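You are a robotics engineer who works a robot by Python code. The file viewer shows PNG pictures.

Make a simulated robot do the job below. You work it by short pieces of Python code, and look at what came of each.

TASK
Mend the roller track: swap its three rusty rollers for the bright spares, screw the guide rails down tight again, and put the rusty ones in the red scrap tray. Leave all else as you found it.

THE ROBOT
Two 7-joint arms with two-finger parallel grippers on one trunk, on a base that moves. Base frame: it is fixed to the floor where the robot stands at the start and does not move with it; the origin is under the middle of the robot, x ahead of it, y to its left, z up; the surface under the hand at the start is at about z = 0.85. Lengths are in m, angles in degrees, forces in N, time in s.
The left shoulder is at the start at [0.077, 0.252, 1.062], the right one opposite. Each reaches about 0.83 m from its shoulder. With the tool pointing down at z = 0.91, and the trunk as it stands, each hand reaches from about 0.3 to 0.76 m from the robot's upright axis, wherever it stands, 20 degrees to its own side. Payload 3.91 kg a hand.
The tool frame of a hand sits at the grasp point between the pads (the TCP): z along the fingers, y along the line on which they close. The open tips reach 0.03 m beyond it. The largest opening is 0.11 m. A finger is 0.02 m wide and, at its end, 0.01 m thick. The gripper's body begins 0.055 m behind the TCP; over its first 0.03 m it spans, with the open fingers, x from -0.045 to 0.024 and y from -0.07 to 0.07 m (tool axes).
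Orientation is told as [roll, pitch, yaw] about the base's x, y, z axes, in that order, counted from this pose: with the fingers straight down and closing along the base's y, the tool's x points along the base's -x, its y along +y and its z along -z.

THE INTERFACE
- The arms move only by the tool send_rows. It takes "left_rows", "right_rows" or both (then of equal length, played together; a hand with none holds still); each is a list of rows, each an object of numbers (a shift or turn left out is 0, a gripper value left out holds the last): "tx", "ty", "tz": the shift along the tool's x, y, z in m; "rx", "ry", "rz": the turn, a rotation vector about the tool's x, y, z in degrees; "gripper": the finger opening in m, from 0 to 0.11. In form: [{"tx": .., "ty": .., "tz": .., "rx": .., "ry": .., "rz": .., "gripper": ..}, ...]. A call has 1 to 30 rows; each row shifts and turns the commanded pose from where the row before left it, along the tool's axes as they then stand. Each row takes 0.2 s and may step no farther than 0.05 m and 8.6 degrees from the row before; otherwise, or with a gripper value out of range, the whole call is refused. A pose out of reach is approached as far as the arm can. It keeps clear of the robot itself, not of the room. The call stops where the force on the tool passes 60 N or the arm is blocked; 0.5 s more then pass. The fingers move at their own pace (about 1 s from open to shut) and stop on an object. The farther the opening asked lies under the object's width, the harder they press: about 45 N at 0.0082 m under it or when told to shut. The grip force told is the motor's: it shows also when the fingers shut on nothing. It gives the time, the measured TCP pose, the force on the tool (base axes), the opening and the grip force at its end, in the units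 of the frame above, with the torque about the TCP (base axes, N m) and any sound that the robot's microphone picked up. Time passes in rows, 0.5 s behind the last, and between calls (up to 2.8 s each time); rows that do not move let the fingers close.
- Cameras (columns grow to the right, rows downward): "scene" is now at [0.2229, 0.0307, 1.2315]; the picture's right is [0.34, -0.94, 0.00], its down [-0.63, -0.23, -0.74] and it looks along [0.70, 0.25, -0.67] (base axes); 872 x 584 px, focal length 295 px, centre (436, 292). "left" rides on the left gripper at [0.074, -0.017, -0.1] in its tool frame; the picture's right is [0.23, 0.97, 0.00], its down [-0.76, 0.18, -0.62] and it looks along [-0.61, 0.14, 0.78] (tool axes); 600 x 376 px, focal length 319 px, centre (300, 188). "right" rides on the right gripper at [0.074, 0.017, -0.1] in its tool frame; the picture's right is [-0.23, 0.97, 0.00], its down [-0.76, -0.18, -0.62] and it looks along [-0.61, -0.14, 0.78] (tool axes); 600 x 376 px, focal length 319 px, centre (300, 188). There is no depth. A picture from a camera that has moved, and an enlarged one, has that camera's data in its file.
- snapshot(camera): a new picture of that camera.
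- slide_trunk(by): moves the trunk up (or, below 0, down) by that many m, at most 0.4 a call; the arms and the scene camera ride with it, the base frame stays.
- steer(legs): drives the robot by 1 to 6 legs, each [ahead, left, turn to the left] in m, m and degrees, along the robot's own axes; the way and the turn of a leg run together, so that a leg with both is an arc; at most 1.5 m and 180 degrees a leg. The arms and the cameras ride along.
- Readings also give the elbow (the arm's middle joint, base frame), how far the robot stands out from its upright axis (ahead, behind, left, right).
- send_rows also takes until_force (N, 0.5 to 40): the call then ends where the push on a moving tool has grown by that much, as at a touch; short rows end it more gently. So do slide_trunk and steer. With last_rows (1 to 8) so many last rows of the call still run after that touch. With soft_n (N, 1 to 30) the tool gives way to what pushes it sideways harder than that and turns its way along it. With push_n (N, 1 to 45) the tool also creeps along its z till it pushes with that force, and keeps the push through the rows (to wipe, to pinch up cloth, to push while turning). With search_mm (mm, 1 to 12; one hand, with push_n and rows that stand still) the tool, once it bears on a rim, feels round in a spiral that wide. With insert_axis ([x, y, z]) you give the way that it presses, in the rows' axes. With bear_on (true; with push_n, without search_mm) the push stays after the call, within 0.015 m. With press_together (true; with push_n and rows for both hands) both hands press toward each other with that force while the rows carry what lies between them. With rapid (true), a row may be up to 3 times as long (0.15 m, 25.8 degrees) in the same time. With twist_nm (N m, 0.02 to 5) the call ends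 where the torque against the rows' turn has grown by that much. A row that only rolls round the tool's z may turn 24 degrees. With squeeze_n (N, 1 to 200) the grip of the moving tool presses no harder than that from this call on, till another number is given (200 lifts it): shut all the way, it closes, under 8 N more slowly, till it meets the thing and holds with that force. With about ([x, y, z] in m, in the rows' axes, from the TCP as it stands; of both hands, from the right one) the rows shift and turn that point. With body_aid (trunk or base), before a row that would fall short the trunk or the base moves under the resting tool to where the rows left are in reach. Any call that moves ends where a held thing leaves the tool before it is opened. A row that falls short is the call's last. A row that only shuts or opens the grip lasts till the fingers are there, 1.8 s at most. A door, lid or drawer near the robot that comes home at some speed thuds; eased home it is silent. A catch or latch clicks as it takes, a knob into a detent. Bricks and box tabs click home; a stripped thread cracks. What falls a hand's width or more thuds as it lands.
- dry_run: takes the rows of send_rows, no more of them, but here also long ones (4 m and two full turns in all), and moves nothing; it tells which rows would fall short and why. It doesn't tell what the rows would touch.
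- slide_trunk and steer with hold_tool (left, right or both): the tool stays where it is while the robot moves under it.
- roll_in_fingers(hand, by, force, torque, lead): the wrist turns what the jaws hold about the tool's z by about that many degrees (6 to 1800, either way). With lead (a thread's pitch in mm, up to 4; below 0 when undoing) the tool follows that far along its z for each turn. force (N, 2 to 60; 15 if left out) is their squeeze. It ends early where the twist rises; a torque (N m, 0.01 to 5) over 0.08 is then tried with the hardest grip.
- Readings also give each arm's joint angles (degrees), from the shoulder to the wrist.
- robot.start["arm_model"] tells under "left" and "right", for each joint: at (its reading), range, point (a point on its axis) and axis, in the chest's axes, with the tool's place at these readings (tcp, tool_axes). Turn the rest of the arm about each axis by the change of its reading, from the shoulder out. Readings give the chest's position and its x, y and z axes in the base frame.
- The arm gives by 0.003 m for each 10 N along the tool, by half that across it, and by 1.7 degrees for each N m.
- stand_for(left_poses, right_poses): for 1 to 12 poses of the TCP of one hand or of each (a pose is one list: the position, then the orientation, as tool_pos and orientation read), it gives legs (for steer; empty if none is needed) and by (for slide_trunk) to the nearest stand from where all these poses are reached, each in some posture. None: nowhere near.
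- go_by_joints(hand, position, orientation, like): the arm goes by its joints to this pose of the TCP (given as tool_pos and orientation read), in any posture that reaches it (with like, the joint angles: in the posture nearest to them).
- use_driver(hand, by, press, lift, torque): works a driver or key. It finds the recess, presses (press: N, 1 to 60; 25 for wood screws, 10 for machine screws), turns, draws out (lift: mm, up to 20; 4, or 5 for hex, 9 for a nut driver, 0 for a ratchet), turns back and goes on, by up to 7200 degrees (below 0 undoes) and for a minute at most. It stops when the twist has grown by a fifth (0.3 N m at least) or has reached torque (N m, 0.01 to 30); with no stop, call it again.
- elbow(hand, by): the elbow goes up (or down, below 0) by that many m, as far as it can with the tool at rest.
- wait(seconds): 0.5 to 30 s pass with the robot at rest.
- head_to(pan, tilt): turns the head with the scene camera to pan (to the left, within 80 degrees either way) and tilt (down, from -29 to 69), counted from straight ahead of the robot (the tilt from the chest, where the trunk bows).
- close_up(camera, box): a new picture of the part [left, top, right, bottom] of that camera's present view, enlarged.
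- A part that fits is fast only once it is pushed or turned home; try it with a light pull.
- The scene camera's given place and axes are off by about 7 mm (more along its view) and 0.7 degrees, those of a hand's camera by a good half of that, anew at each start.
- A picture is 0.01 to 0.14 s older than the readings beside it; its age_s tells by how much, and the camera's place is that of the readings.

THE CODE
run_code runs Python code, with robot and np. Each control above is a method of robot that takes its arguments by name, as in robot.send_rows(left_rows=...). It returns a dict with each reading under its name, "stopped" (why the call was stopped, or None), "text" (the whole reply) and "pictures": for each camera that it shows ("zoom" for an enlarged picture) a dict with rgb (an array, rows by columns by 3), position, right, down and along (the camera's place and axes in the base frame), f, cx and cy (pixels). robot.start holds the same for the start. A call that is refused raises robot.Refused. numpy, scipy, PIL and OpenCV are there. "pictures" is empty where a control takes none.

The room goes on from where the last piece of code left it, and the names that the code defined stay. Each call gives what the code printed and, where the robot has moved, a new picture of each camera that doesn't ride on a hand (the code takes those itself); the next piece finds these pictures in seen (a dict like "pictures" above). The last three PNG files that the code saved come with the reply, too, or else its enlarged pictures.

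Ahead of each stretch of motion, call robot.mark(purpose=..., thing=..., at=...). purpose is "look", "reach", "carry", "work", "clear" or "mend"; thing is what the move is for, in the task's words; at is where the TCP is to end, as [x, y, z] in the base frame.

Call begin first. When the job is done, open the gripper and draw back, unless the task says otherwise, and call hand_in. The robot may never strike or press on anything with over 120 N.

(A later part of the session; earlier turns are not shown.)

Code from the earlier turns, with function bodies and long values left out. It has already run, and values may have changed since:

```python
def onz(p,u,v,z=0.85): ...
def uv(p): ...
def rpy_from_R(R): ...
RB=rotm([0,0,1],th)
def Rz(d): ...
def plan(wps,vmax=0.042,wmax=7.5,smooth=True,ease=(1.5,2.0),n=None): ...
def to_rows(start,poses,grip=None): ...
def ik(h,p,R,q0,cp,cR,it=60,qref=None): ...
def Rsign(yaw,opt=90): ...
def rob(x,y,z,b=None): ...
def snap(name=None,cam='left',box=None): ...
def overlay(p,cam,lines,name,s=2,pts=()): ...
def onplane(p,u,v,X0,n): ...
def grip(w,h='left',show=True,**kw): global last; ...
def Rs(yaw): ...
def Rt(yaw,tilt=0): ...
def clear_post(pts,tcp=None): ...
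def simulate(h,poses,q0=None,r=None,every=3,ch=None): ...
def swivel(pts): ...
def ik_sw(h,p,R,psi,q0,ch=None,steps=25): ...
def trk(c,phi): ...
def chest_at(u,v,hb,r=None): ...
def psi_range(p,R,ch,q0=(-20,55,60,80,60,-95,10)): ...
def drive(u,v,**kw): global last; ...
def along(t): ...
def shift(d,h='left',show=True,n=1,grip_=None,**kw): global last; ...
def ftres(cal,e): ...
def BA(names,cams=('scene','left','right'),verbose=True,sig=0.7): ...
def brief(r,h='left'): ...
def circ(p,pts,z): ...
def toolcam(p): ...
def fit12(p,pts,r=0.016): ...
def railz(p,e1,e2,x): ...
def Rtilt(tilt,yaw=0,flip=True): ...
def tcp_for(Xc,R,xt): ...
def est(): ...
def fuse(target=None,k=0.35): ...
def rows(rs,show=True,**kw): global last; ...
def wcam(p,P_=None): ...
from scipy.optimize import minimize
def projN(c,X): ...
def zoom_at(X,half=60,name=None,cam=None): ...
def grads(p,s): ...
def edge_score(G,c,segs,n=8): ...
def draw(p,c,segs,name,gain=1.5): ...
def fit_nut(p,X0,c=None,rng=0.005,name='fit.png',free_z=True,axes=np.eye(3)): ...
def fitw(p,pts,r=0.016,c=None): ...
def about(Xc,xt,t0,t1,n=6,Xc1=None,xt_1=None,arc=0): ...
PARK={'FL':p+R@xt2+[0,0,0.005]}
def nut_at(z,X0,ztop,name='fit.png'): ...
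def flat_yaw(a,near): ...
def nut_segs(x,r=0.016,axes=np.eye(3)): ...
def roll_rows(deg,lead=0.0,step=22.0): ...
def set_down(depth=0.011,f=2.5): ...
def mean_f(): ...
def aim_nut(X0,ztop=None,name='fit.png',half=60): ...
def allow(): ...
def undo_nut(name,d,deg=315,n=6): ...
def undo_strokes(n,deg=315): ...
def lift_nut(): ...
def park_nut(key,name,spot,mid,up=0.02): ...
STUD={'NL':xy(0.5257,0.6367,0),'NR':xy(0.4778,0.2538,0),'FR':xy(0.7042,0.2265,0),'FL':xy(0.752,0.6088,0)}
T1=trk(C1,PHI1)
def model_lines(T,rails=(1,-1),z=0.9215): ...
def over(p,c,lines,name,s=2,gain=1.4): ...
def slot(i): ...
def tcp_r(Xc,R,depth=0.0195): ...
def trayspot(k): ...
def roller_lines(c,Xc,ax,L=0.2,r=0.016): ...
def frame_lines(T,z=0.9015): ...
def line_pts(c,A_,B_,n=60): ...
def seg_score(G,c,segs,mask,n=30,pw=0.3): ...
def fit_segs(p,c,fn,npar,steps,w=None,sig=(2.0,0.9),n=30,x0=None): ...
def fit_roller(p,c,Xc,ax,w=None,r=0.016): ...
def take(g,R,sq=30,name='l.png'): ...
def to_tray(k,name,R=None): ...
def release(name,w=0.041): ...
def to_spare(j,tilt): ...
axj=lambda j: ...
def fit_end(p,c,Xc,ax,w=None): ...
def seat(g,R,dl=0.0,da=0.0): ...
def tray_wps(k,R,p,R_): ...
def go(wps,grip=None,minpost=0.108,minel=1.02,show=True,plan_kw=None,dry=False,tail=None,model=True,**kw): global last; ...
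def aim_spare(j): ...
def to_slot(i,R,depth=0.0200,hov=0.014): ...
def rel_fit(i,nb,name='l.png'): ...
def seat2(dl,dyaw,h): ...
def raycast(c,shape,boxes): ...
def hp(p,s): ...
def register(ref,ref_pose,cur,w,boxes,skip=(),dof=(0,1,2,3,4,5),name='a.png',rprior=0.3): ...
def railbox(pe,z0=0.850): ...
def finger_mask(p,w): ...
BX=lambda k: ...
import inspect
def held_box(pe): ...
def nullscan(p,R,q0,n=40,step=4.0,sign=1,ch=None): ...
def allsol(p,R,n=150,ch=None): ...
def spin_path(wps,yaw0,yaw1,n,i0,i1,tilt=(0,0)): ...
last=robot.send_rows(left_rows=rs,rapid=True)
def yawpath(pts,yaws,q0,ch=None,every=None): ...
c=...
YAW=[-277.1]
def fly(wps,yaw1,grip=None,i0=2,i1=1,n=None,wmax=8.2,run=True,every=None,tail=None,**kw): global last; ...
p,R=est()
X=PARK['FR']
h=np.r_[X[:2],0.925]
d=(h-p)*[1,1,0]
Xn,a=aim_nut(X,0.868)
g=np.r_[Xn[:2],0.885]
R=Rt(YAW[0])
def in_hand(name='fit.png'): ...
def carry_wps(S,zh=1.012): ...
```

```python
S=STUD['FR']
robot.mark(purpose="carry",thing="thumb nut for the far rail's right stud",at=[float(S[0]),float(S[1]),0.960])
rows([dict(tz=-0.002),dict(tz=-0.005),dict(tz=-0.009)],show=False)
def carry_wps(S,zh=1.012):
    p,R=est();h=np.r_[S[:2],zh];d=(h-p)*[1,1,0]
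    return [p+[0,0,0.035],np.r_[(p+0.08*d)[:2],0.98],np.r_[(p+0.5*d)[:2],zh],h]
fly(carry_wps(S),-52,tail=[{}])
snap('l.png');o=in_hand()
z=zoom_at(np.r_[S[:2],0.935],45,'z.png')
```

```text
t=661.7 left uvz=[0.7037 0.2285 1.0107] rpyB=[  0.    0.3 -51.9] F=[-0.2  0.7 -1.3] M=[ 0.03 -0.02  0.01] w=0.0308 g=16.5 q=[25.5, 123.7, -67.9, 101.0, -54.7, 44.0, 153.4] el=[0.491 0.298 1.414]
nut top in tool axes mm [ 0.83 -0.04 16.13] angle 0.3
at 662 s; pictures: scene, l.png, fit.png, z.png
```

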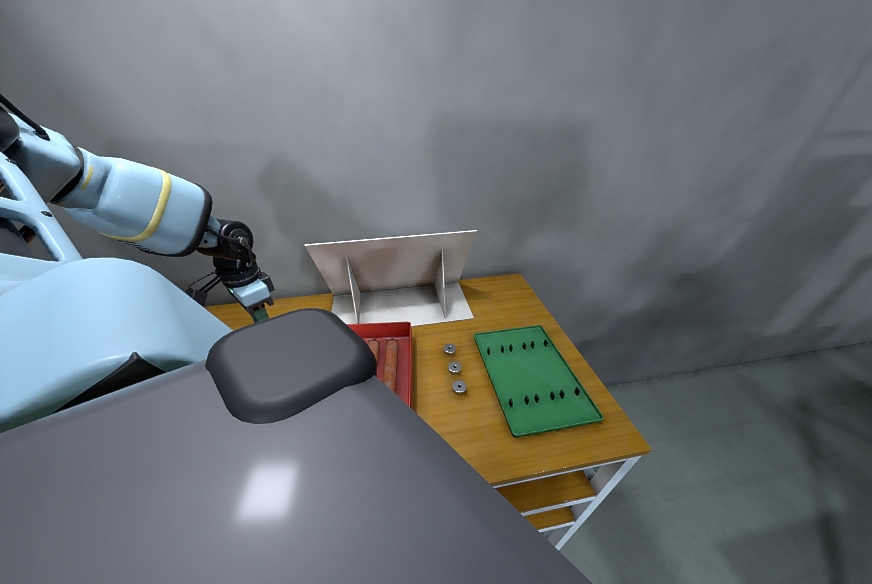

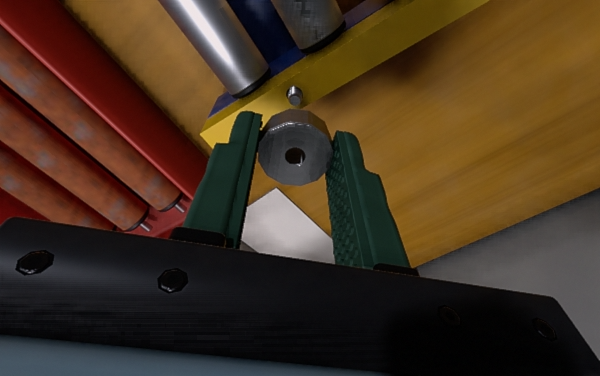

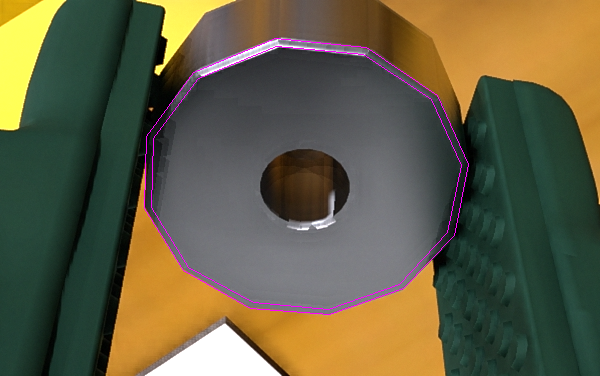

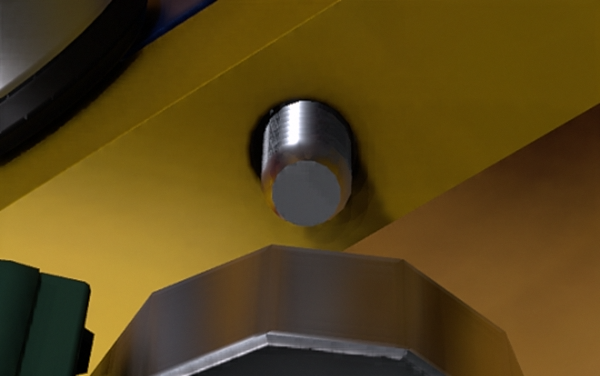

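```python
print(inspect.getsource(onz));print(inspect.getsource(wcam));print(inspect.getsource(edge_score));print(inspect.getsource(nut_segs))
c=wcam(z);X=onz(c,(306,193),0.935);print(uv(X),uv(S), 'dia',69/c['f']*((X-c['position'])@c['along']))
```

```text
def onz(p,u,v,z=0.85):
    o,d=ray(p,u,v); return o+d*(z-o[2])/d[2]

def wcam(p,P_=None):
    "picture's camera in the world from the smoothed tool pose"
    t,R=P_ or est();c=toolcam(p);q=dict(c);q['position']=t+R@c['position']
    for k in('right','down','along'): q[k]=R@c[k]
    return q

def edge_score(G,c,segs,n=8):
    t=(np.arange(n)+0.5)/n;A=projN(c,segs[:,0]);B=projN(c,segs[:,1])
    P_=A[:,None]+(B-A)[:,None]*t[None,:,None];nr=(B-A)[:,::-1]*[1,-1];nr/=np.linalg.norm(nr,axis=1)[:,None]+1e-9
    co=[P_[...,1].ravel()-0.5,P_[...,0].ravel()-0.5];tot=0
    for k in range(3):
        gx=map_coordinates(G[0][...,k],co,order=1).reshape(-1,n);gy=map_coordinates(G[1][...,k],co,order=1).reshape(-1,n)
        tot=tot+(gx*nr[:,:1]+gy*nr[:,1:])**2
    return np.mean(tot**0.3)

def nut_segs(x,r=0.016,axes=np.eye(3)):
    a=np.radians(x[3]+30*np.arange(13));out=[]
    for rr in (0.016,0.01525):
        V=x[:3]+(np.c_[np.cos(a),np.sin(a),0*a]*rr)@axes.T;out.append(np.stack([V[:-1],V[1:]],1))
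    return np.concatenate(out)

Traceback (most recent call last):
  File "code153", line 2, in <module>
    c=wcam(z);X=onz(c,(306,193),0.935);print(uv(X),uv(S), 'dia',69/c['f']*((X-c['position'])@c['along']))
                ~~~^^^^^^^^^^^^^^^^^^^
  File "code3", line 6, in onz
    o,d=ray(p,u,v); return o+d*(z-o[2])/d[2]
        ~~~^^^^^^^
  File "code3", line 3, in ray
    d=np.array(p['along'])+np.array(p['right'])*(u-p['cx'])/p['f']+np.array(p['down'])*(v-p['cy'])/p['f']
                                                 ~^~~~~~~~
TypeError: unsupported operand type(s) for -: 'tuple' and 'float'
at 662 s; pictures: none, as the robot has not moved
```

```python
def circ(X,r,n=16):
    a=np.linspace(0,2*np.pi,n+1);V=X+np.c_[np.cos(a),np.sin(a),0*a]*r;return np.stack([V[:-1],V[1:]],1)
def fit_stud(z,X0,name='z.png'):
    c=wcam(z);G=grads(z,2.0)
    s=minimize(lambda y:-edge_score(G,c,circ(X0+[y[0]*1e-3,y[1]*1e-3,0],0.003+y[2]*1e-3),3),np.zeros(3),method='Nelder-Mead',options=dict(initial_simplex=np.r_[np.zeros((1,3)),np.eye(3)*0.2]))
    X=X0+[s.x[0]*1e-3,s.x[1]*1e-3,0];r=0.003+s.x[2]*1e-3
    draw(z,c,np.concatenate([circ(X,r),circ(np.r_[X[:2],0.9215],0.004),circ(np.r_[X[:2],0.9215],0.005)]),name);print('stud',uv(X),'r',round(r*1e3,2));return X
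c=wcam(z);X=onz(c,306,193,0.935);print(uv(X),uv(S));X=fit_stud(z,X)
```

```text
[0.7044 0.2263 0.935 ] [0.7042 0.2265 0.    ]
stud [0.7044 0.2263 0.935 ] r 3.01
at 662 s; pictures: z.png
```

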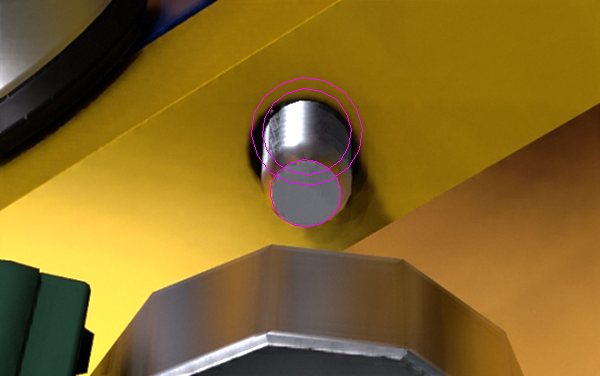

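```python
Xs=X.copy()
def rail_lines(a):
    L=[]
    for zz in (0.9015,0.9215):
        for s in (-0.01,0.01): L.append([T1(a+s,-0.27,zz),T1(a+s,0.27,zz)])
    return np.array(L)
def dense_segs(L,n=40):
    t=np.linspace(0,1,n+1);return np.concatenate([np.stack([(A+(B-A)*t[:-1,None]),(A+(B-A)*t[1:,None])],1) for A,B in L])
z1=snap('z1.png',box=[190,40,340,134]);z2=snap('z2.png',box=[320,0,470,94])
draw(z1,wcam(z1),dense_segs(rail_lines(0.114)),'z3.png')
```

```text
at 662 s; pictures: z1.png, z2.png, z3.png
```

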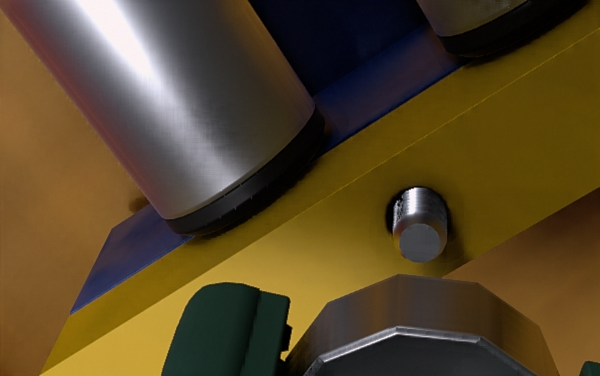

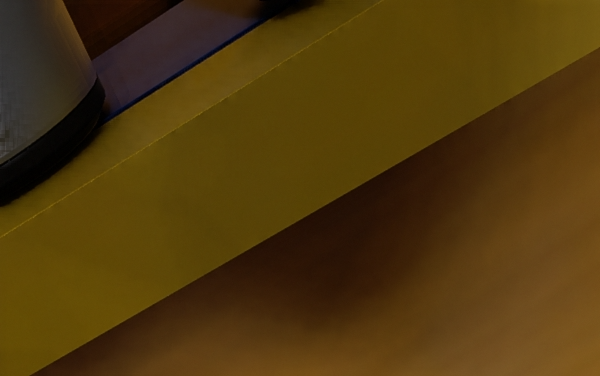

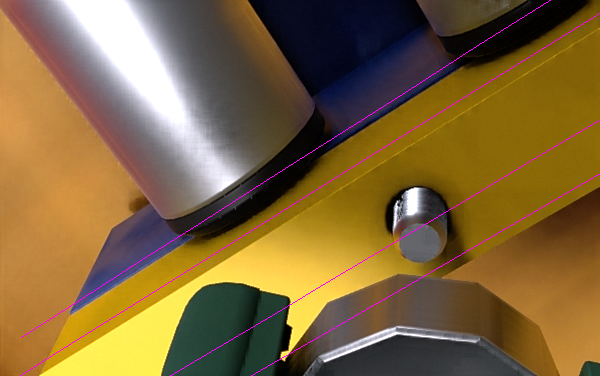

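```python
R=Rt(YAW[0]);g=Xs-R@[0.0009,-0.0001,0]
go([(np.r_[g[:2],0.974],R)],plan_kw=dict(vmax=0.012),show=False)
go([(np.r_[g[:2],0.955],R)],until_force=3,plan_kw=dict(vmax=0.002,ease=(0,0)))
print(mean_f());snap('l.png');o=in_hand();print('nut top z',est()[0][2]-o[2])
```

```text
t=665.4 left uvz=[0.7059 0.2257 0.9603] rpyB=[ -0.4   0.  -52. ] F=[ 1.1 -0.2  0.3] M=[0.   0.06 0.  ] w=0.0308 g=16.7 q=[23.4, 116.7, -69.4, 98.2, -58.3, 39.5, 155.6] el=[0.512 0.298 1.38 ]
    ["stopped in row 9 (left hand): the force on the tool changed by as much as was asked; the commanded pose now lies on the row's line, as far along as the tool got"]
[ 1.07 -0.24  0.3 ]
nut top in tool axes mm [ 2.86 -0.46 12.84] angle 29.3
nut top z 0.947463219728464
at 665 s; pictures: scene, l.png, fit.png
```

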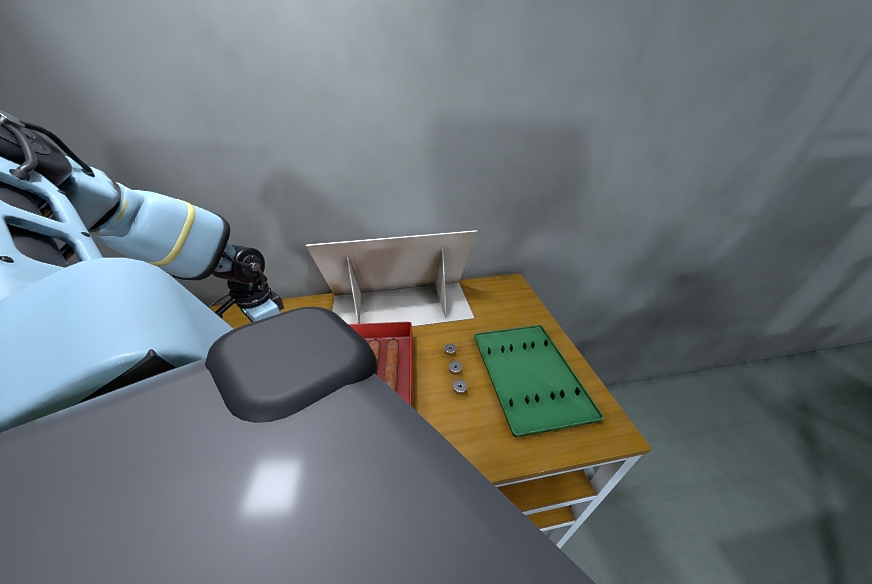

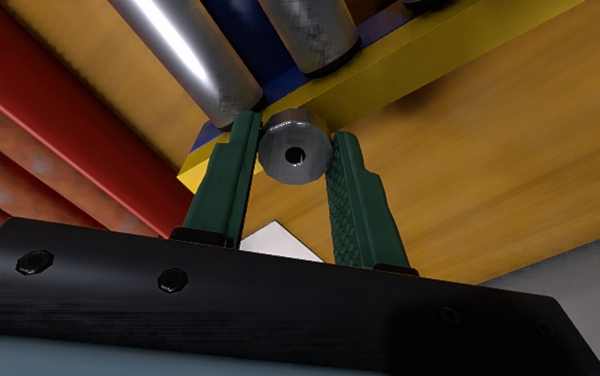

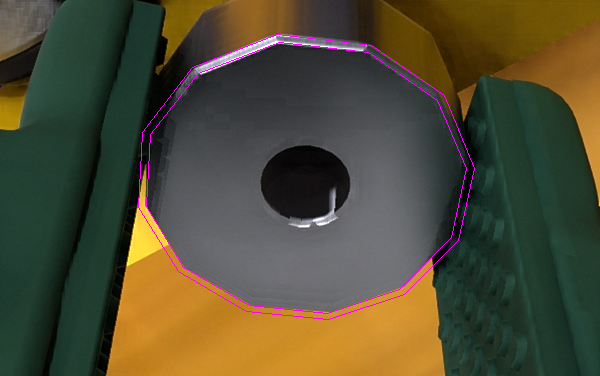

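```python
p,R=est()
robot.mark(purpose="work",thing="screw the far rail's right thumb nut down",at=[float(Xs[0]),float(Xs[1]),0.956])
def turn(deg,lead,ab=None,step=22.0,pre=None,**kw):
    "clockwise (+) roll about the point ab"
    global last
    p,R=est();rs=(pre or [])+roll_rows(deg,lead=lead,step=step)
    ab_=np.zeros(3) if ab is None else np.array(ab)
    if ab is not None: kw['about']=[float(x) for x in ab]
    last=robot.send_rows(left_rows=rs,**kw)
    R2=R@Rz(deg);p2=p+R@ab_-R2@ab_+R[:,2]*(lead+sum(r.get('tz',0) for r in pre or []))
    fuse((p2,R2));y=rpy_from_R(RB.T@est()[1])[2];t=YAW[0]-deg
    YAW[0]=t+(y-t+180)%360-180 if not last['stopped'] else YAW[0]-((YAW[0]-y+20)%360-20)*1.0 if deg>0 else t
    brief(last);print('   yaw',round(YAW[0],1))
turn(310,0.00125*310/360+0.0006,ab=[0.0012,0,0],twist_nm=0.15)
snap('l.png');z=zoom_at(est()[0]+est()[1]@[0,0,0.016],70,'z.png')
```

```text
t=669.4 left uvz=[0.705  0.2262 0.9591] rpyB=[-0.3 -0.1 -2.1] F=[-0.5 -2.6 -0.3] M=[-0.02  0.06  0.04] w=0.0309 g=18.1 q=[58.3, 113.4, -87.4, 98.1, -77.3, 53.7, -146.1] el=[0.484 0.352 1.324]
   yaw -362.0
at 669 s; pictures: scene, l.png, z.png
```

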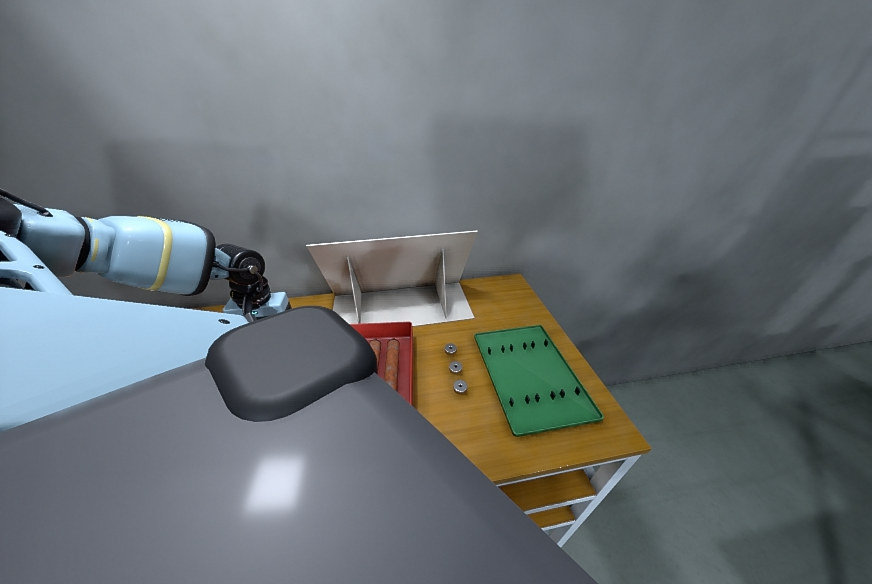

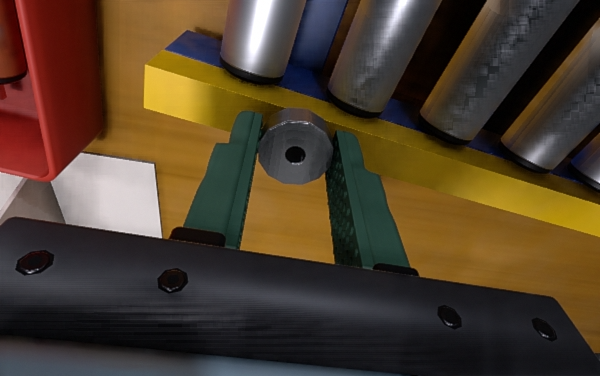

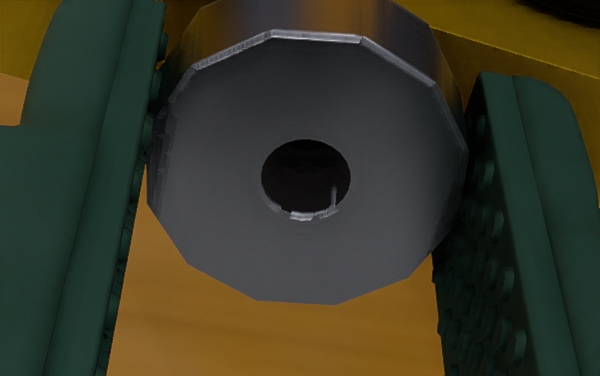

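```python
def back(deg=315,centre=None,sq=22):
    p,R=est();d=np.zeros(3) if centre is None else R.T@np.r_[centre[:2]-p[:2],centre[2]-p[2] if len(centre)>2 else 0]
    rs=[{'gripper':0.040}]+roll_rows(-deg)
    d2=Rz(-deg).T@d
    rs+=[dict(tx=float(d2[0]),ty=float(d2[1]),tz=float(d2[2])),{},{'gripper':0.0}]
    rows(rs,show=False,squeeze_n=sq);YAW[0]+=deg
    print('  regrip w',last['left_width'],'F',np.round(RB.T@np.array(last['left_ft_force']),1),'q7',last['left_joint angles'][6],last['stopped'])
    assert not last['stopped'] and 0.028<last['left_width']<0.033
ctr=Xs[:2]+(RB@[0,-0.0003,0])[:2]
for i in range(2):
    back(centre=ctr if i==0 else None)
    turn(315,0.00125*315/360,twist_nm=0.15)
    if last['stopped']: break
snap('l.png');z=zoom_at(est()[0]+est()[1]@[0,0,0.016],70,'z.png')
```

```text
regrip w 0.0309 F [ 1.2 -0.1  0.1] q7 161.0 None
t=677.9 left uvz=[0.7042 0.2252 0.9568] rpyB=[-0.2 -0.2 -2.2] F=[ 3.  -0.9  0.2] M=[ 0.14 -0.    0.03] w=0.0308 g=20.1 q=[58.3, 113.7, -87.3, 98.4, -77.3, 53.5, -146.1] el=[0.485 0.352 1.324]
   yaw -362.1
  regrip w 0.0309 F [ 0.6 -0.1 -0.7] q7 161.3 None
t=686.4 left uvz=[0.7043 0.2267 0.9548] rpyB=[ 0.   0.1 -2.4] F=[0.6 3.9 0. ] M=[-0.02  0.02  0.02] w=0.0308 g=20.7 q=[59.3, 113.0, -88.2, 98.1, -78.1, 54.2, -145.7] el=[0.486 0.353 1.32 ]
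   yaw -362.2
at 686 s; pictures: scene, l.png, z.png
```

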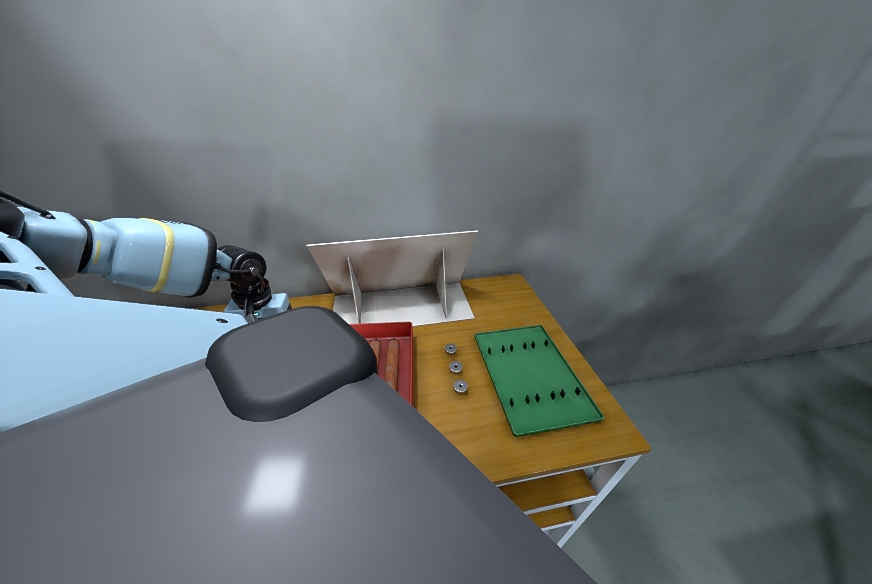

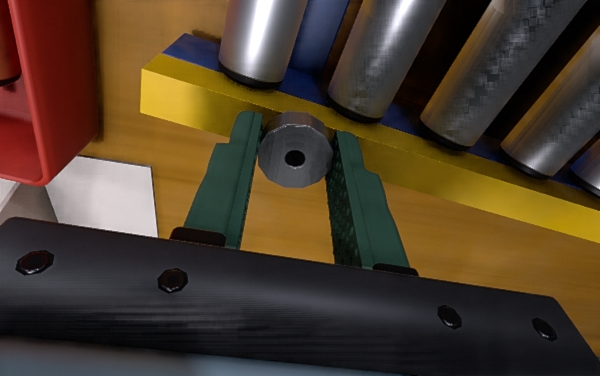

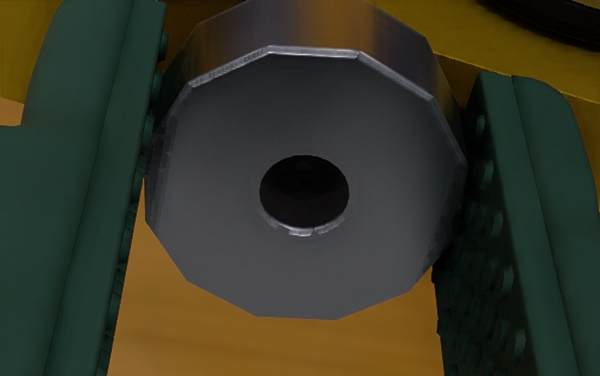

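```python
tot=940
for i,st in enumerate((22,13,13,13)):
    back(sq=18)
    y0=YAW[0];turn(315,0.00125*315/360,step=st,twist_nm=0.12);tot+=y0-YAW[0];print('total',tot)
    if last['stopped']: break
snap('l.png');z=zoom_at(est()[0]+est()[1]@[0,0,0.016],70,'z.png')
```

```text
regrip w 0.0313 F [ 0.8 -0.1 -0.2] q7 162.3 None
t=695.1 left uvz=[0.7051 0.2267 0.9539] rpyB=[-0.1  0.1 -2.2] F=[-0.2  3.2  3.1] M=[-0.03  0.07 -0.01] w=0.0307 g=15.9 q=[59.5, 113.0, -88.4, 98.0, -78.1, 54.0, -145.5] el=[0.486 0.353 1.32 ]
   yaw -362.1
total 1254.9193056555753
  regrip w 0.0307 F [0.3 2.3 0.4] q7 162.1 None
t=704.9 left uvz=[0.7047 0.2256 0.953 ] rpyB=[ -0.2   0.1 102.1] F=[-0.2  0.7  0.8] M=[-0.02 -0.03 -0.09] w=0.029 g=16.1 q=[50.3, 113.6, -83.5, 98.3, -74.0, 49.6, -42.8] el=[0.492 0.34  1.335]
    ['stopped in row 18 (left hand): the torque grew by the amount asked; the commanded pose is now the measured one']
   yaw -257.9
total 1465.67858863305
at 705 s; pictures: scene, l.png, z.png
```

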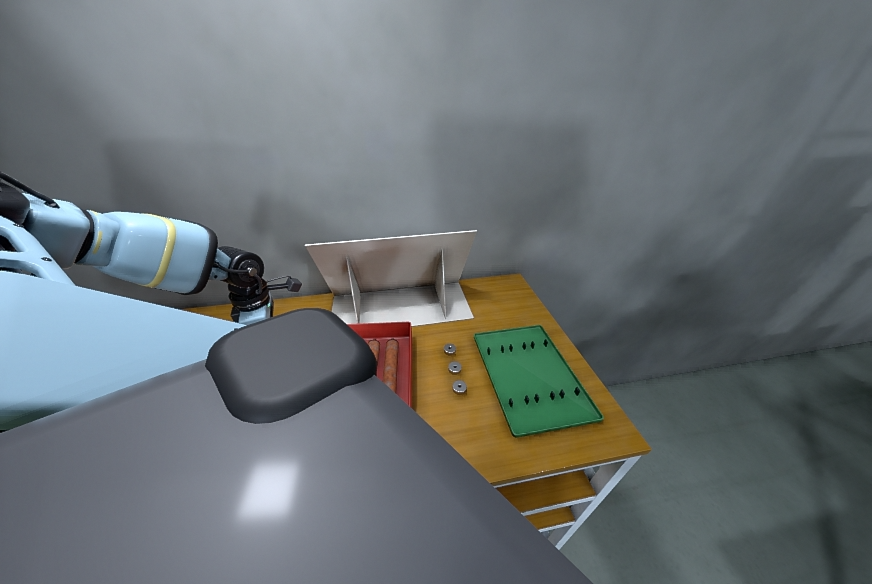

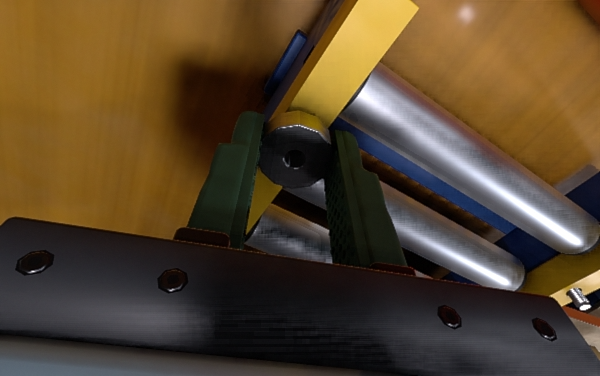

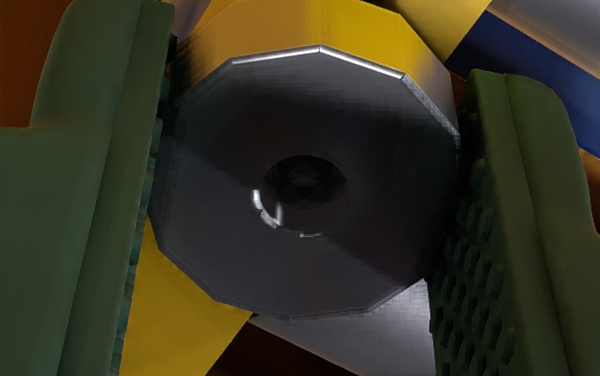

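```python
def nut_state(S,name='fit.png'):
    X0=np.r_[S[:2],0.939];z=zoom_at(X0,70);X,a=fit_nut(z,X0,rng=0.002,name=name);print('   nut top',uv(X),'angle',round(a,1));return X,a
nut_state(Xs,'f0.png')
rows([{'gripper':0.0},{},{}],squeeze_n=42)
for i in range(6):
    rows([dict(rz=2.5),dict(rz=2.5)],twist_nm=0.25);YAW[0]-=5
    nut_state(Xs)
    if last['stopped'] or last['left_moment'][2]>0.3: break
```

```text
nut top [0.7049 0.2249 0.9385] angle 19.9
t=705.5 left uvz=[0.7047 0.2256 0.953 ] rpyB=[ -0.1   0.2 102.4] F=[ 0.5 -0.2  0.1] M=[-0.01 -0.01 -0.08] w=0.0289 g=43.2 q=[50.3, 113.7, -83.5, 98.3, -74.0, 49.6, -42.4] el=[0.492 0.34  1.335]
t=706.2 left uvz=[0.7048 0.2256 0.953 ] rpyB=[-0.1  0.2 98. ] F=[ 0.7 -0.3 -0.3] M=[0.01 0.01 0.16] w=0.0289 g=43.4 q=[50.5, 113.6, -83.6, 98.3, -74.0, 49.7, -46.9] el=[0.492 0.344 1.336]
   nut top [0.7049 0.2248 0.9387] angle 14.7
t=706.8 left uvz=[0.7048 0.2256 0.9529] rpyB=[-0.1  0.1 93. ] F=[ 0.2  0.1 -0.3] M=[0.   0.02 0.16] w=0.0289 g=42.8 q=[50.8, 113.6, -83.8, 98.3, -74.1, 49.8, -51.9] el=[0.492 0.344 1.336]
   nut top [0.7049 0.2248 0.9387] angle 10.5
t=707.4 left uvz=[0.7048 0.2256 0.9529] rpyB=[-0.2  0.2 87.9] F=[-0.3 -1.2  0.9] M=[0.02 0.02 0.19] w=0.0289 g=42.9 q=[51.1, 113.6, -83.9, 98.3, -74.2, 50.0, -56.9] el=[0.492 0.345 1.334]
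   nut top [0.7048 0.2247 0.9388] angle 5.0
t=708.1 left uvz=[0.7049 0.2256 0.9529] rpyB=[-0.1  0.2 82.6] F=[ 0.4 -1.   0.9] M=[-0.02  0.02  0.17] w=0.0289 g=42.9 q=[51.3, 113.6, -84.1, 98.2, -74.3, 50.1, -62.2] el=[0.492 0.344 1.332]
   nut top [0.7048 0.2246 0.9389] angle 29.9
t=708.7 left uvz=[0.7049 0.2257 0.9529] rpyB=[-0.1  0.3 77.8] F=[ 0.5 -1.8  0.3] M=[0.06 0.03 0.24] w=0.0289 g=43.2 q=[51.6, 113.5, -84.2, 98.2, -74.4, 50.2, -66.9] el=[0.491 0.343 1.334]
   nut top [0.7047 0.2246 0.939 ] angle 25.2
t=709.4 left uvz=[0.705  0.2255 0.9529] rpyB=[ 0.1  0.2 72.9] F=[-1.4  1.5 -0.1] M=[-0.06 -0.09  0.24] w=0.0289 g=43.0 q=[51.9, 113.4, -84.3, 98.1, -74.5, 50.4, -71.9] el=[0.491 0.343 1.334]
   nut top [0.7047 0.2247 0.9388] angle 20.1
at 709 s; pictures: scene, f0.png, fit.png
```

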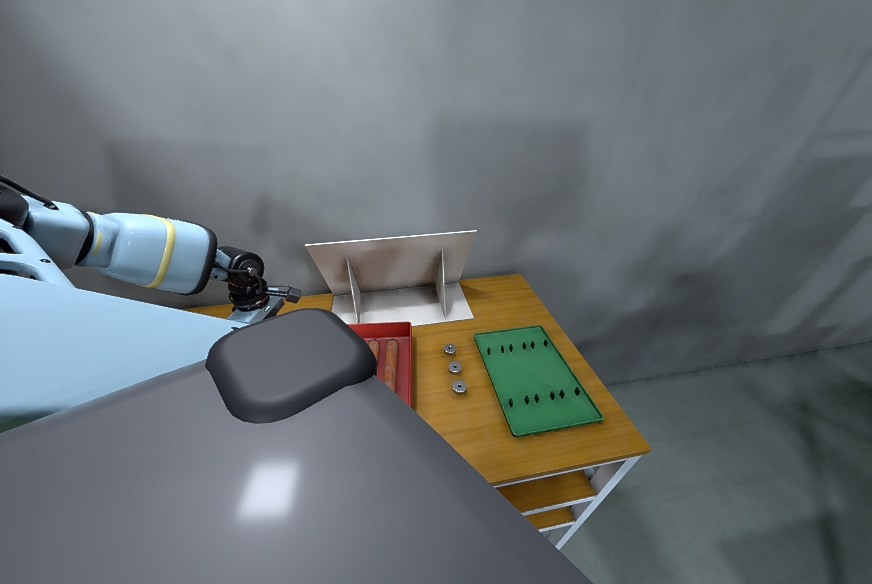

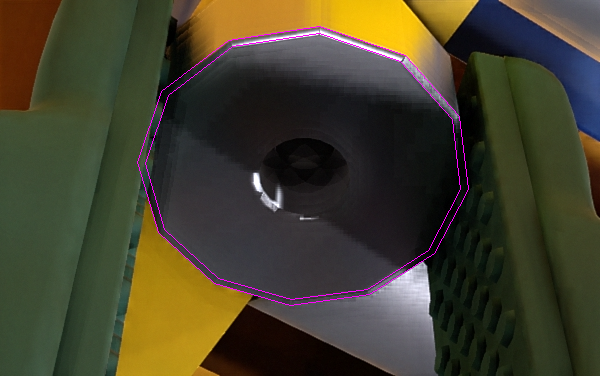

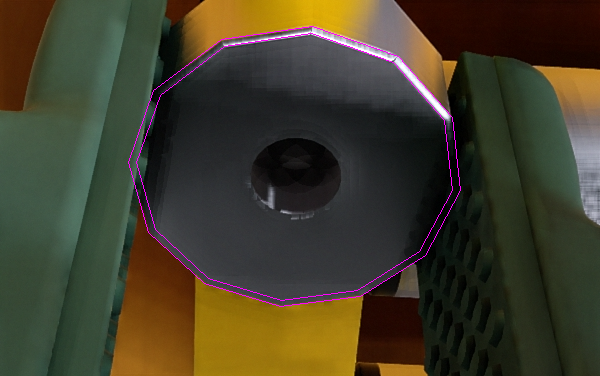

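```python
YAW[0]=-287.1
turn(66,0.0002,step=4,twist_nm=0.17)
nut_state(Xs)
```

```text
t=714.0 left uvz=[0.7052 0.2254 0.9529] rpyB=[-0.2  0.2 31.7] F=[0.4 1.2 0.1] M=[ 0.01 -0.01 -0.12] w=0.0289 g=42.4 q=[55.3, 113.3, -86.1, 98.1, -75.9, 52.0, -112.8] el=[0.49  0.348 1.326]
    ['stopped in row 12 (left hand): the torque grew by the amount asked; the commanded pose is now the measured one']
   yaw -328.3
   nut top [0.7044 0.2248 0.9388] angle 9.6
at 714 s; pictures: scene, fit.png
```

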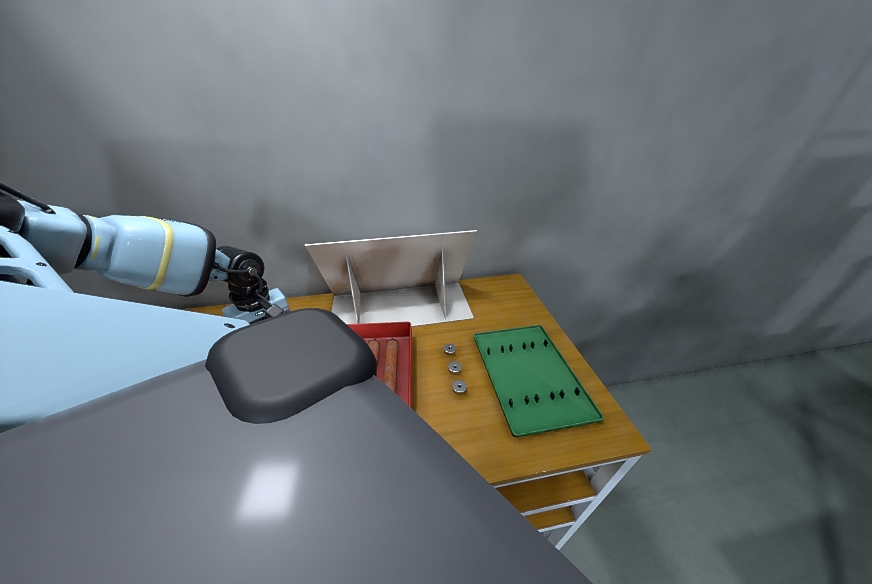

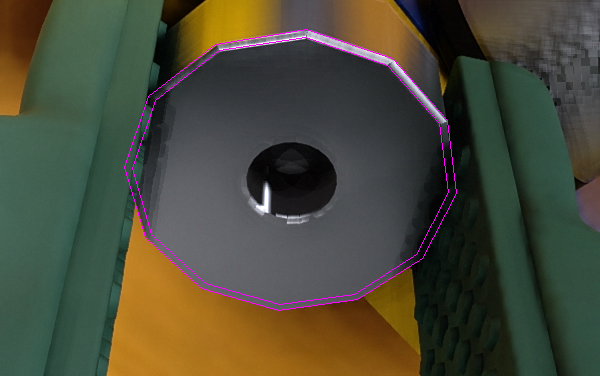

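```python
p,R=est();q0=last['left_joint angles']
def trial(k,yp,ys,q0,p0,y0,ch=None,ch2=None):
    X=PARK[k];S=STUD[k]
    q,m1=yawpath([p0,p0+[0,0,0.045],np.r_[X[:2],0.98],np.r_[X[:2],0.885]],[y0,y0,yp,yp],q0,ch=ch);m1=list(m1)
    q2,m2=yawpath([np.r_[X[:2],0.885],np.r_[X[:2],0.98],np.r_[S[:2],1.012],np.r_[S[:2],0.957]],[yp,yp,ys,ys],q,ch=ch);m2=list(m2)
    out=[];q3=q2;mm=[9,9,9,0]
    for r in range(3):
        for a,b in ((ys,ys-315),(ys-315,ys)):
            q3,m3=yawpath([np.r_[S[:2],0.957]]*2,[a,b],q3,ch=ch);out.append(np.round(q3));mm=[min(mm[0],m3[0]),min(mm[1],m3[1]),min(mm[2],m3[2]),max(mm[3],m3[3])]
    print(k,yp,ys,'park',np.round(q),np.round(m1,3),'\n   stud',np.round(q2),np.round(m2,3),'\n   strokes',out[0],out[-1],np.round(mm,3))
for ys in (-30,0,30): trial('NL',-180,ys,q0,p,YAW[0])
for ys in (-120,-90,-60): trial('NR',-270,ys,q0,p,YAW[0])
```

```text
NL -180 -30 park [  52.   54.  -59.  103. -117.   86.   97.] [0.303 0.303 1.107 0.   ] 
   stud [  87.  138. -129.   54.  -50.   60.  107.] [0.208 0.118 1.116 0.   ] 
   strokes [ 106.  147. -105.   57.  -90.   77. -172.] [ 108.  146. -104.   53.  -90.   79.  114.] [0.203 0.108 1.208 0.093]
NL -180 0 park [  52.   54.  -59.  103. -117.   86.   97.] [0.303 0.303 1.107 0.   ] 
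   stud [  86.  137. -131.   54.  -47.   59.  136.] [0.21  0.12  1.116 0.   ] 
   strokes [ 102.  144. -111.   54.  -80.   73. -171.] [  75.  128. -147.   54.  -16.   53.  123.] [0.203 0.109 1.231 0.   ]
NL -180 30 park [  52.   54.  -59.  103. -117.   86.   97.] [0.303 0.303 1.107 0.   ] 
   stud [  84.  136. -133.   54.  -43.   58.  165.] [0.212 0.122 1.116 0.   ] 
   strokes [ 101.  144. -112.   54.  -79.   73. -142.] [  90.  139. -126.   53.  -57.   63.  169.] [0.203 0.108 1.228 0.   ]
NR -270 -120 park [  59.   53.  -59.   79. -112.   83.  -13.] [0.303 0.303 1.122 0.   ] 
   stud [  52.  138. -108.  140. -109.   32.  123.] [0.262 0.262 1.131 0.001] 
   strokes [  13.  132.  -93.  140. -164.    8. -127.] [  70.  143. -112.  140. -107.   47.  115.] [0.224 0.224 1.363 0.   ]
NR -270 -90 park [  59.   53.  -59.   79. -112.   83.  -13.] [0.303 0.303 1.122 0.   ] 
   stud [  52.  138. -108.  140. -109.   32.  152.] [0.262 0.262 1.131 0.001] 
   strokes [  13.  132.  -93.  140. -164.    8.  -97.] [  70.  143. -112.  140. -107.   47.  145.] [0.224 0.224 1.363 0.   ]
NR -270 -60 park [  59.   53.  -59.   79. -112.   83.  -13.] [0.303 0.303 1.122 0.   ] 
   stud [  78.  145. -114.  140. -107.   54.  172.] [0.212 0.212 1.131 0.001] 
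   strokes [  13.  132.  -93.  140. -164.    8.  -67.] [  78.  145. -114.  140. -107.   54.  172.] [0.212 0.212 1.335 0.   ]
at 714 s; pictures: none, as the robot has not moved
```

```python
def to_nut(k,yp,thing,run=True):
    p,R=est();X=PARK[k];h=np.r_[X[:2],0.925];d=(h-p)*[1,1,0]
    if run:
        robot.mark(purpose="clear",thing="tightened thumb nut",at=[float(x) for x in p+[0,0,0.035]])
        rows([{'gripper':0.044}],show=False)
        robot.mark(purpose="reach",thing=thing,at=[float(X[0]),float(X[1]),0.885])
    fly([p+[0,0,0.028],np.r_[(p+0.08*d)[:2],1.0],np.r_[(p+0.55*d)[:2],0.995],np.r_[(p+0.96*d)[:2],0.962],h],yp,i0=3,run=run,every=None if run else 3)
    if run:
        snap('l.png');Xn,a=aim_nut(X,0.868);print(uv(Xn),uv(X));return Xn
to_nut('NL',-180,'',run=False)
```

```text
0 [0.705 0.225 0.962] [  55.  114.  -85.   99.  -76.   53. -113.] err 0.000 elbow [0.49 0.35 1.33] post 0.313 0.313
3 [0.691 0.187 1.   ] [  55.  116.  -77.  106.  -78.   59. -102.] err 0.000 elbow [0.48 0.35 1.34] post 0.310 0.310
6 [0.669 0.124 0.999] [ 52. 112. -70. 113. -83.  61. -65.] err 0.000 elbow [0.5  0.34 1.33] post 0.330 0.330
9 [0.646 0.061 0.998] [ 50. 105. -63. 118. -89.  67. -28.] err 0.000 elbow [0.52 0.32 1.31] post 0.358 0.358
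12 [ 0.624 -0.001  0.995] [ 51.  95. -57. 119. -94.  75.   7.] err 0.000 elbow [0.55 0.29 1.27] post 0.397 0.397
15 [ 0.602 -0.064  0.99 ] [  54.   82.  -55.  119. -100.   84.   40.] err 0.000 elbow [0.57 0.24 1.22] post 0.448 0.448
18 [ 0.58  -0.126  0.979] [  56.   69.  -55.  115. -105.   91.   70.] err 0.000 elbow [0.59 0.18 1.17] post 0.506 0.496
21 [ 0.561 -0.178  0.948] [  57.   58.  -56.  109. -111.   93.   96.] err 0.000 elbow [0.58 0.13 1.13] post 0.553 0.525
23 [ 0.558 -0.186  0.925] [  55.   56.  -57.  106. -114.   91.   99.] err 0.000 elbow [0.58 0.12 1.12] post 0.559 0.528
min post elbow 0.306 link 0.306, min elbow z 1.12, max err 0.0001
24 [  55.   56.  -57.  106. -114.   91.   99.] [0.306 0.306 1.121 0.   ]
at 714 s; pictures: scene
```

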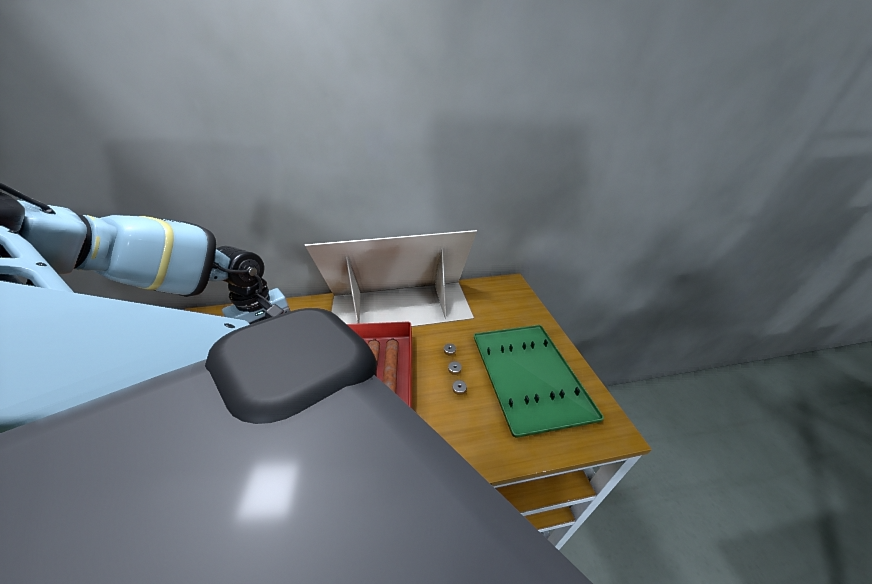

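```python
Xn=to_nut('NL',-180,"thumb nut for the near rail's left stud")
```

```text
t=719.7 left uvz=[ 0.5578 -0.1868  0.9246] rpyB=[  -0.3   -0.1 -179.7] F=[ 0.1  0.8 -0.3] M=[0.03 0.01 0.  ] w=0.0441 g=0.1 q=[54.9, 55.4, -57.2, 105.7, -113.6, 91.4, 98.5] el=[0.573 0.119 1.118]
fit [ 0.5592 -0.1865  0.8679] 15.6
[ 0.5595 -0.1865  0.868 ] [ 0.5579 -0.186   0.8674]
at 720 s; pictures: scene, l.png, fit.png
```

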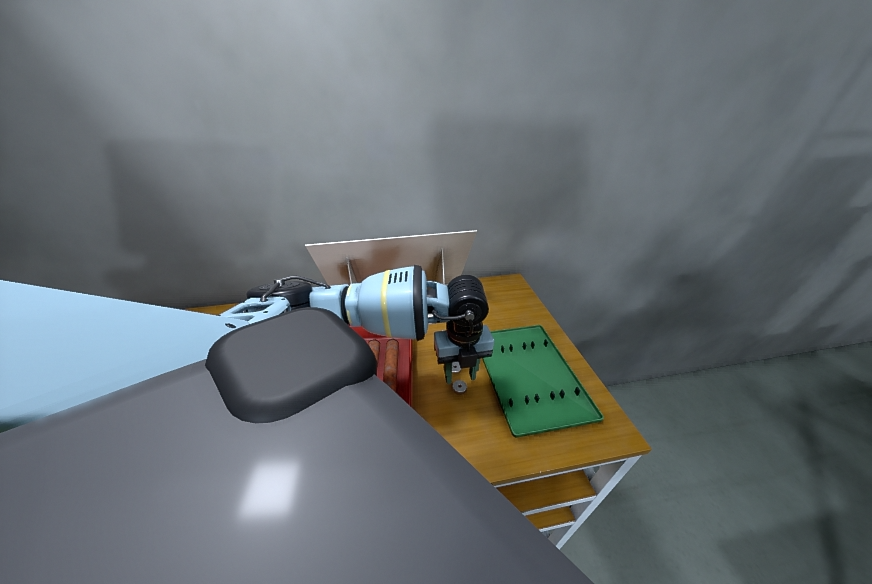

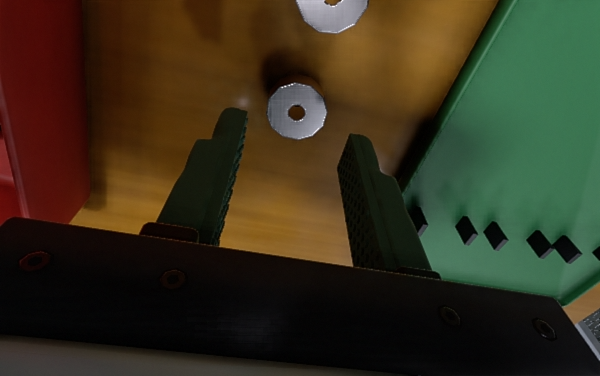

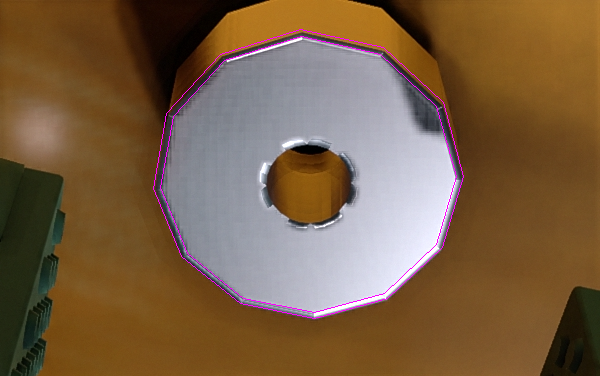

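```python
def pick_nut(Xn):
    g=np.r_[Xn[:2],0.8855];R=Rt(YAW[0])
    go([(g+[0,0,0.025],R),(g,R)],until_force=5,plan_kw=dict(vmax=0.006,ease=(0,0)),show=False)
    assert not last['stopped']
    rows([{'gripper':0.0},{},{}],squeeze_n=20);print(mean_f())
    assert 0.028<last['left_width']<0.033
    snap('l.png');return in_hand()
o=pick_nut(Xn)
q=fly(carry_wps(STUD['NL']),25,run=False,every=3)
```

```text
t=723.0 left uvz=[ 0.5615 -0.1861  0.8852] rpyB=[   0.    -0.2 -179.8] F=[0.6 0.1 0.1] M=[ 0.01 -0.02  0.  ] w=0.0313 g=17.0 q=[51.7, 54.2, -58.6, 102.0, -116.7, 86.5, 96.6] el=[0.57  0.119 1.108]
[ 0.07 -0.14  0.28]
nut top in tool axes mm [-2.23 -0.05 18.47] angle 15.4
0 [ 0.56  -0.186  0.899] [  53.   55.  -58.  104. -116.   88.   97.] err 0.000 elbow [0.57 0.12 1.11] post 0.558 0.529
3 [ 0.558 -0.141  0.972] [  54.   65.  -52.  116. -108.   94.  110.] err 0.000 elbow [0.58 0.17 1.15] post 0.520 0.506
6 [ 0.555 -0.05   0.993] [  45.   85.  -48.  129. -101.   84.  132.] err 0.000 elbow [0.57 0.26 1.22] post 0.434 0.434
9 [0.551 0.043 1.004] [ 41. 109. -56. 137. -95.  63. 148.] err 0.000 elbow [0.52 0.32 1.33] post 0.358 0.358
12 [0.547 0.136 1.01 ] [ 43. 127. -72. 139. -91.  48. 155.] err 0.000 elbow [0.45 0.34 1.41] post 0.308 0.308
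15 [0.543 0.229 1.012] [ 46. 139. -88. 135. -83.  39. 156.] err 0.000 elbow [0.39 0.36 1.44] post 0.283 0.283
18 [0.539 0.322 1.012] [  51.  145. -100.  125.  -72.   38.  154.] err 0.000 elbow [0.35 0.37 1.44] post 0.268 0.268
21 [0.535 0.416 1.012] [  55.  147. -109.  111.  -60.   40.  154.] err 0.000 elbow [0.33 0.39 1.43] post 0.254 0.246
24 [0.531 0.509 1.012] [  63.  146. -116.   94.  -52.   47.  159.] err 0.000 elbow [0.32 0.4  1.4 ] post 0.236 0.189
27 [0.527 0.602 1.012] [  73.  142. -122.   69.  -47.   58.  165.] err 0.000 elbow [0.32 0.42 1.35] post 0.218 0.134
29 [0.526 0.637 1.012] [  78.  140. -124.   57.  -47.   63.  162.] err 0.000 elbow [0.33 0.43 1.32] post 0.213 0.119
min post elbow 0.213 link 0.119, min elbow z 1.11, max err 0.0000
30 [  78.  140. -124.   57.  -47.   63.  162.] [0.213 0.119 1.111 0.   ]
at 723 s; pictures: scene, l.png, fit.png
```

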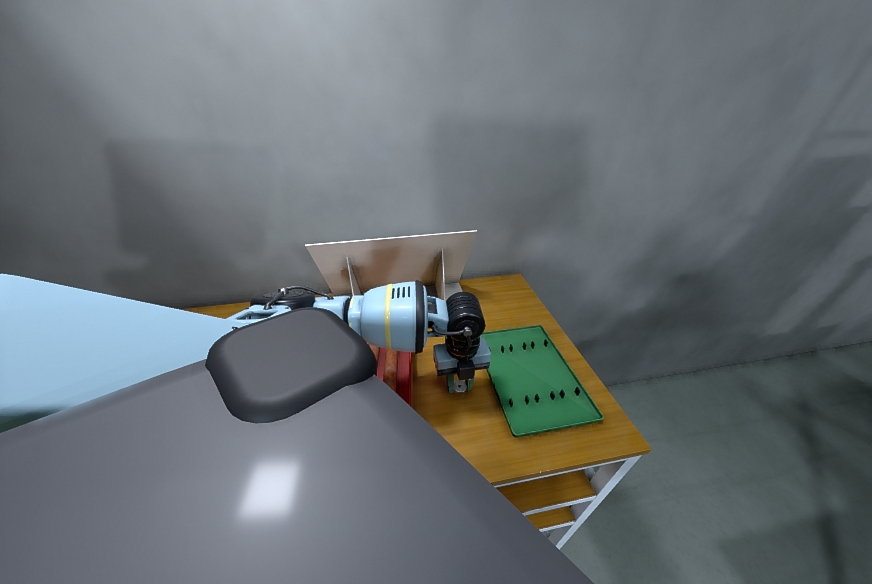

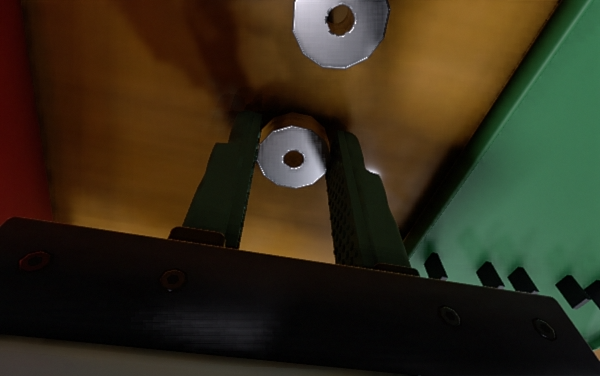

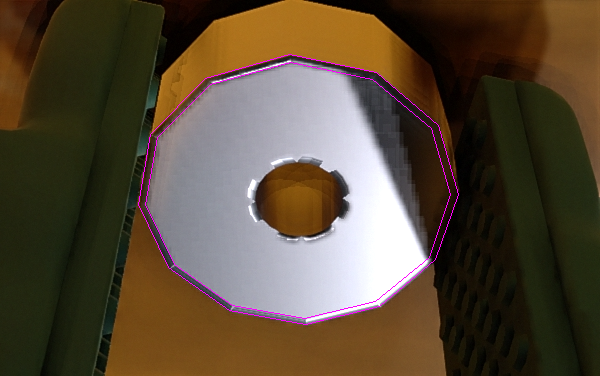

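```python
def to_stud(k,ys,thing):
    S=STUD[k]
    robot.mark(purpose="carry",thing=thing,at=[float(S[0]),float(S[1]),0.961])
    rows([dict(tz=-0.002),dict(tz=-0.005),dict(tz=-0.009)],show=False)
    fly(carry_wps(S),ys)
    snap('l.png');o=in_hand()
    z=zoom_at(np.r_[S[:2],0.935],45,'z.png');return o,z
S=STUD['NL'];o,z=to_stud('NL',25,"thumb nut for the near rail's left stud")
```

```text
t=730.5 left uvz=[0.5255 0.6359 1.0124] rpyB=[ 0.1 -0.2 24.7] F=[ 0.1  0.4 -0.8] M=[-0.02  0.03  0.03] w=0.0313 g=16.7 q=[65.2, 131.5, -138.5, 57.2, -16.6, 56.1, 148.7] el=[0.379 0.405 1.351]
nut top in tool axes mm [ 0.   -0.31 14.68] angle 10.0
at 730 s; pictures: scene, l.png, fit.png, z.png
```

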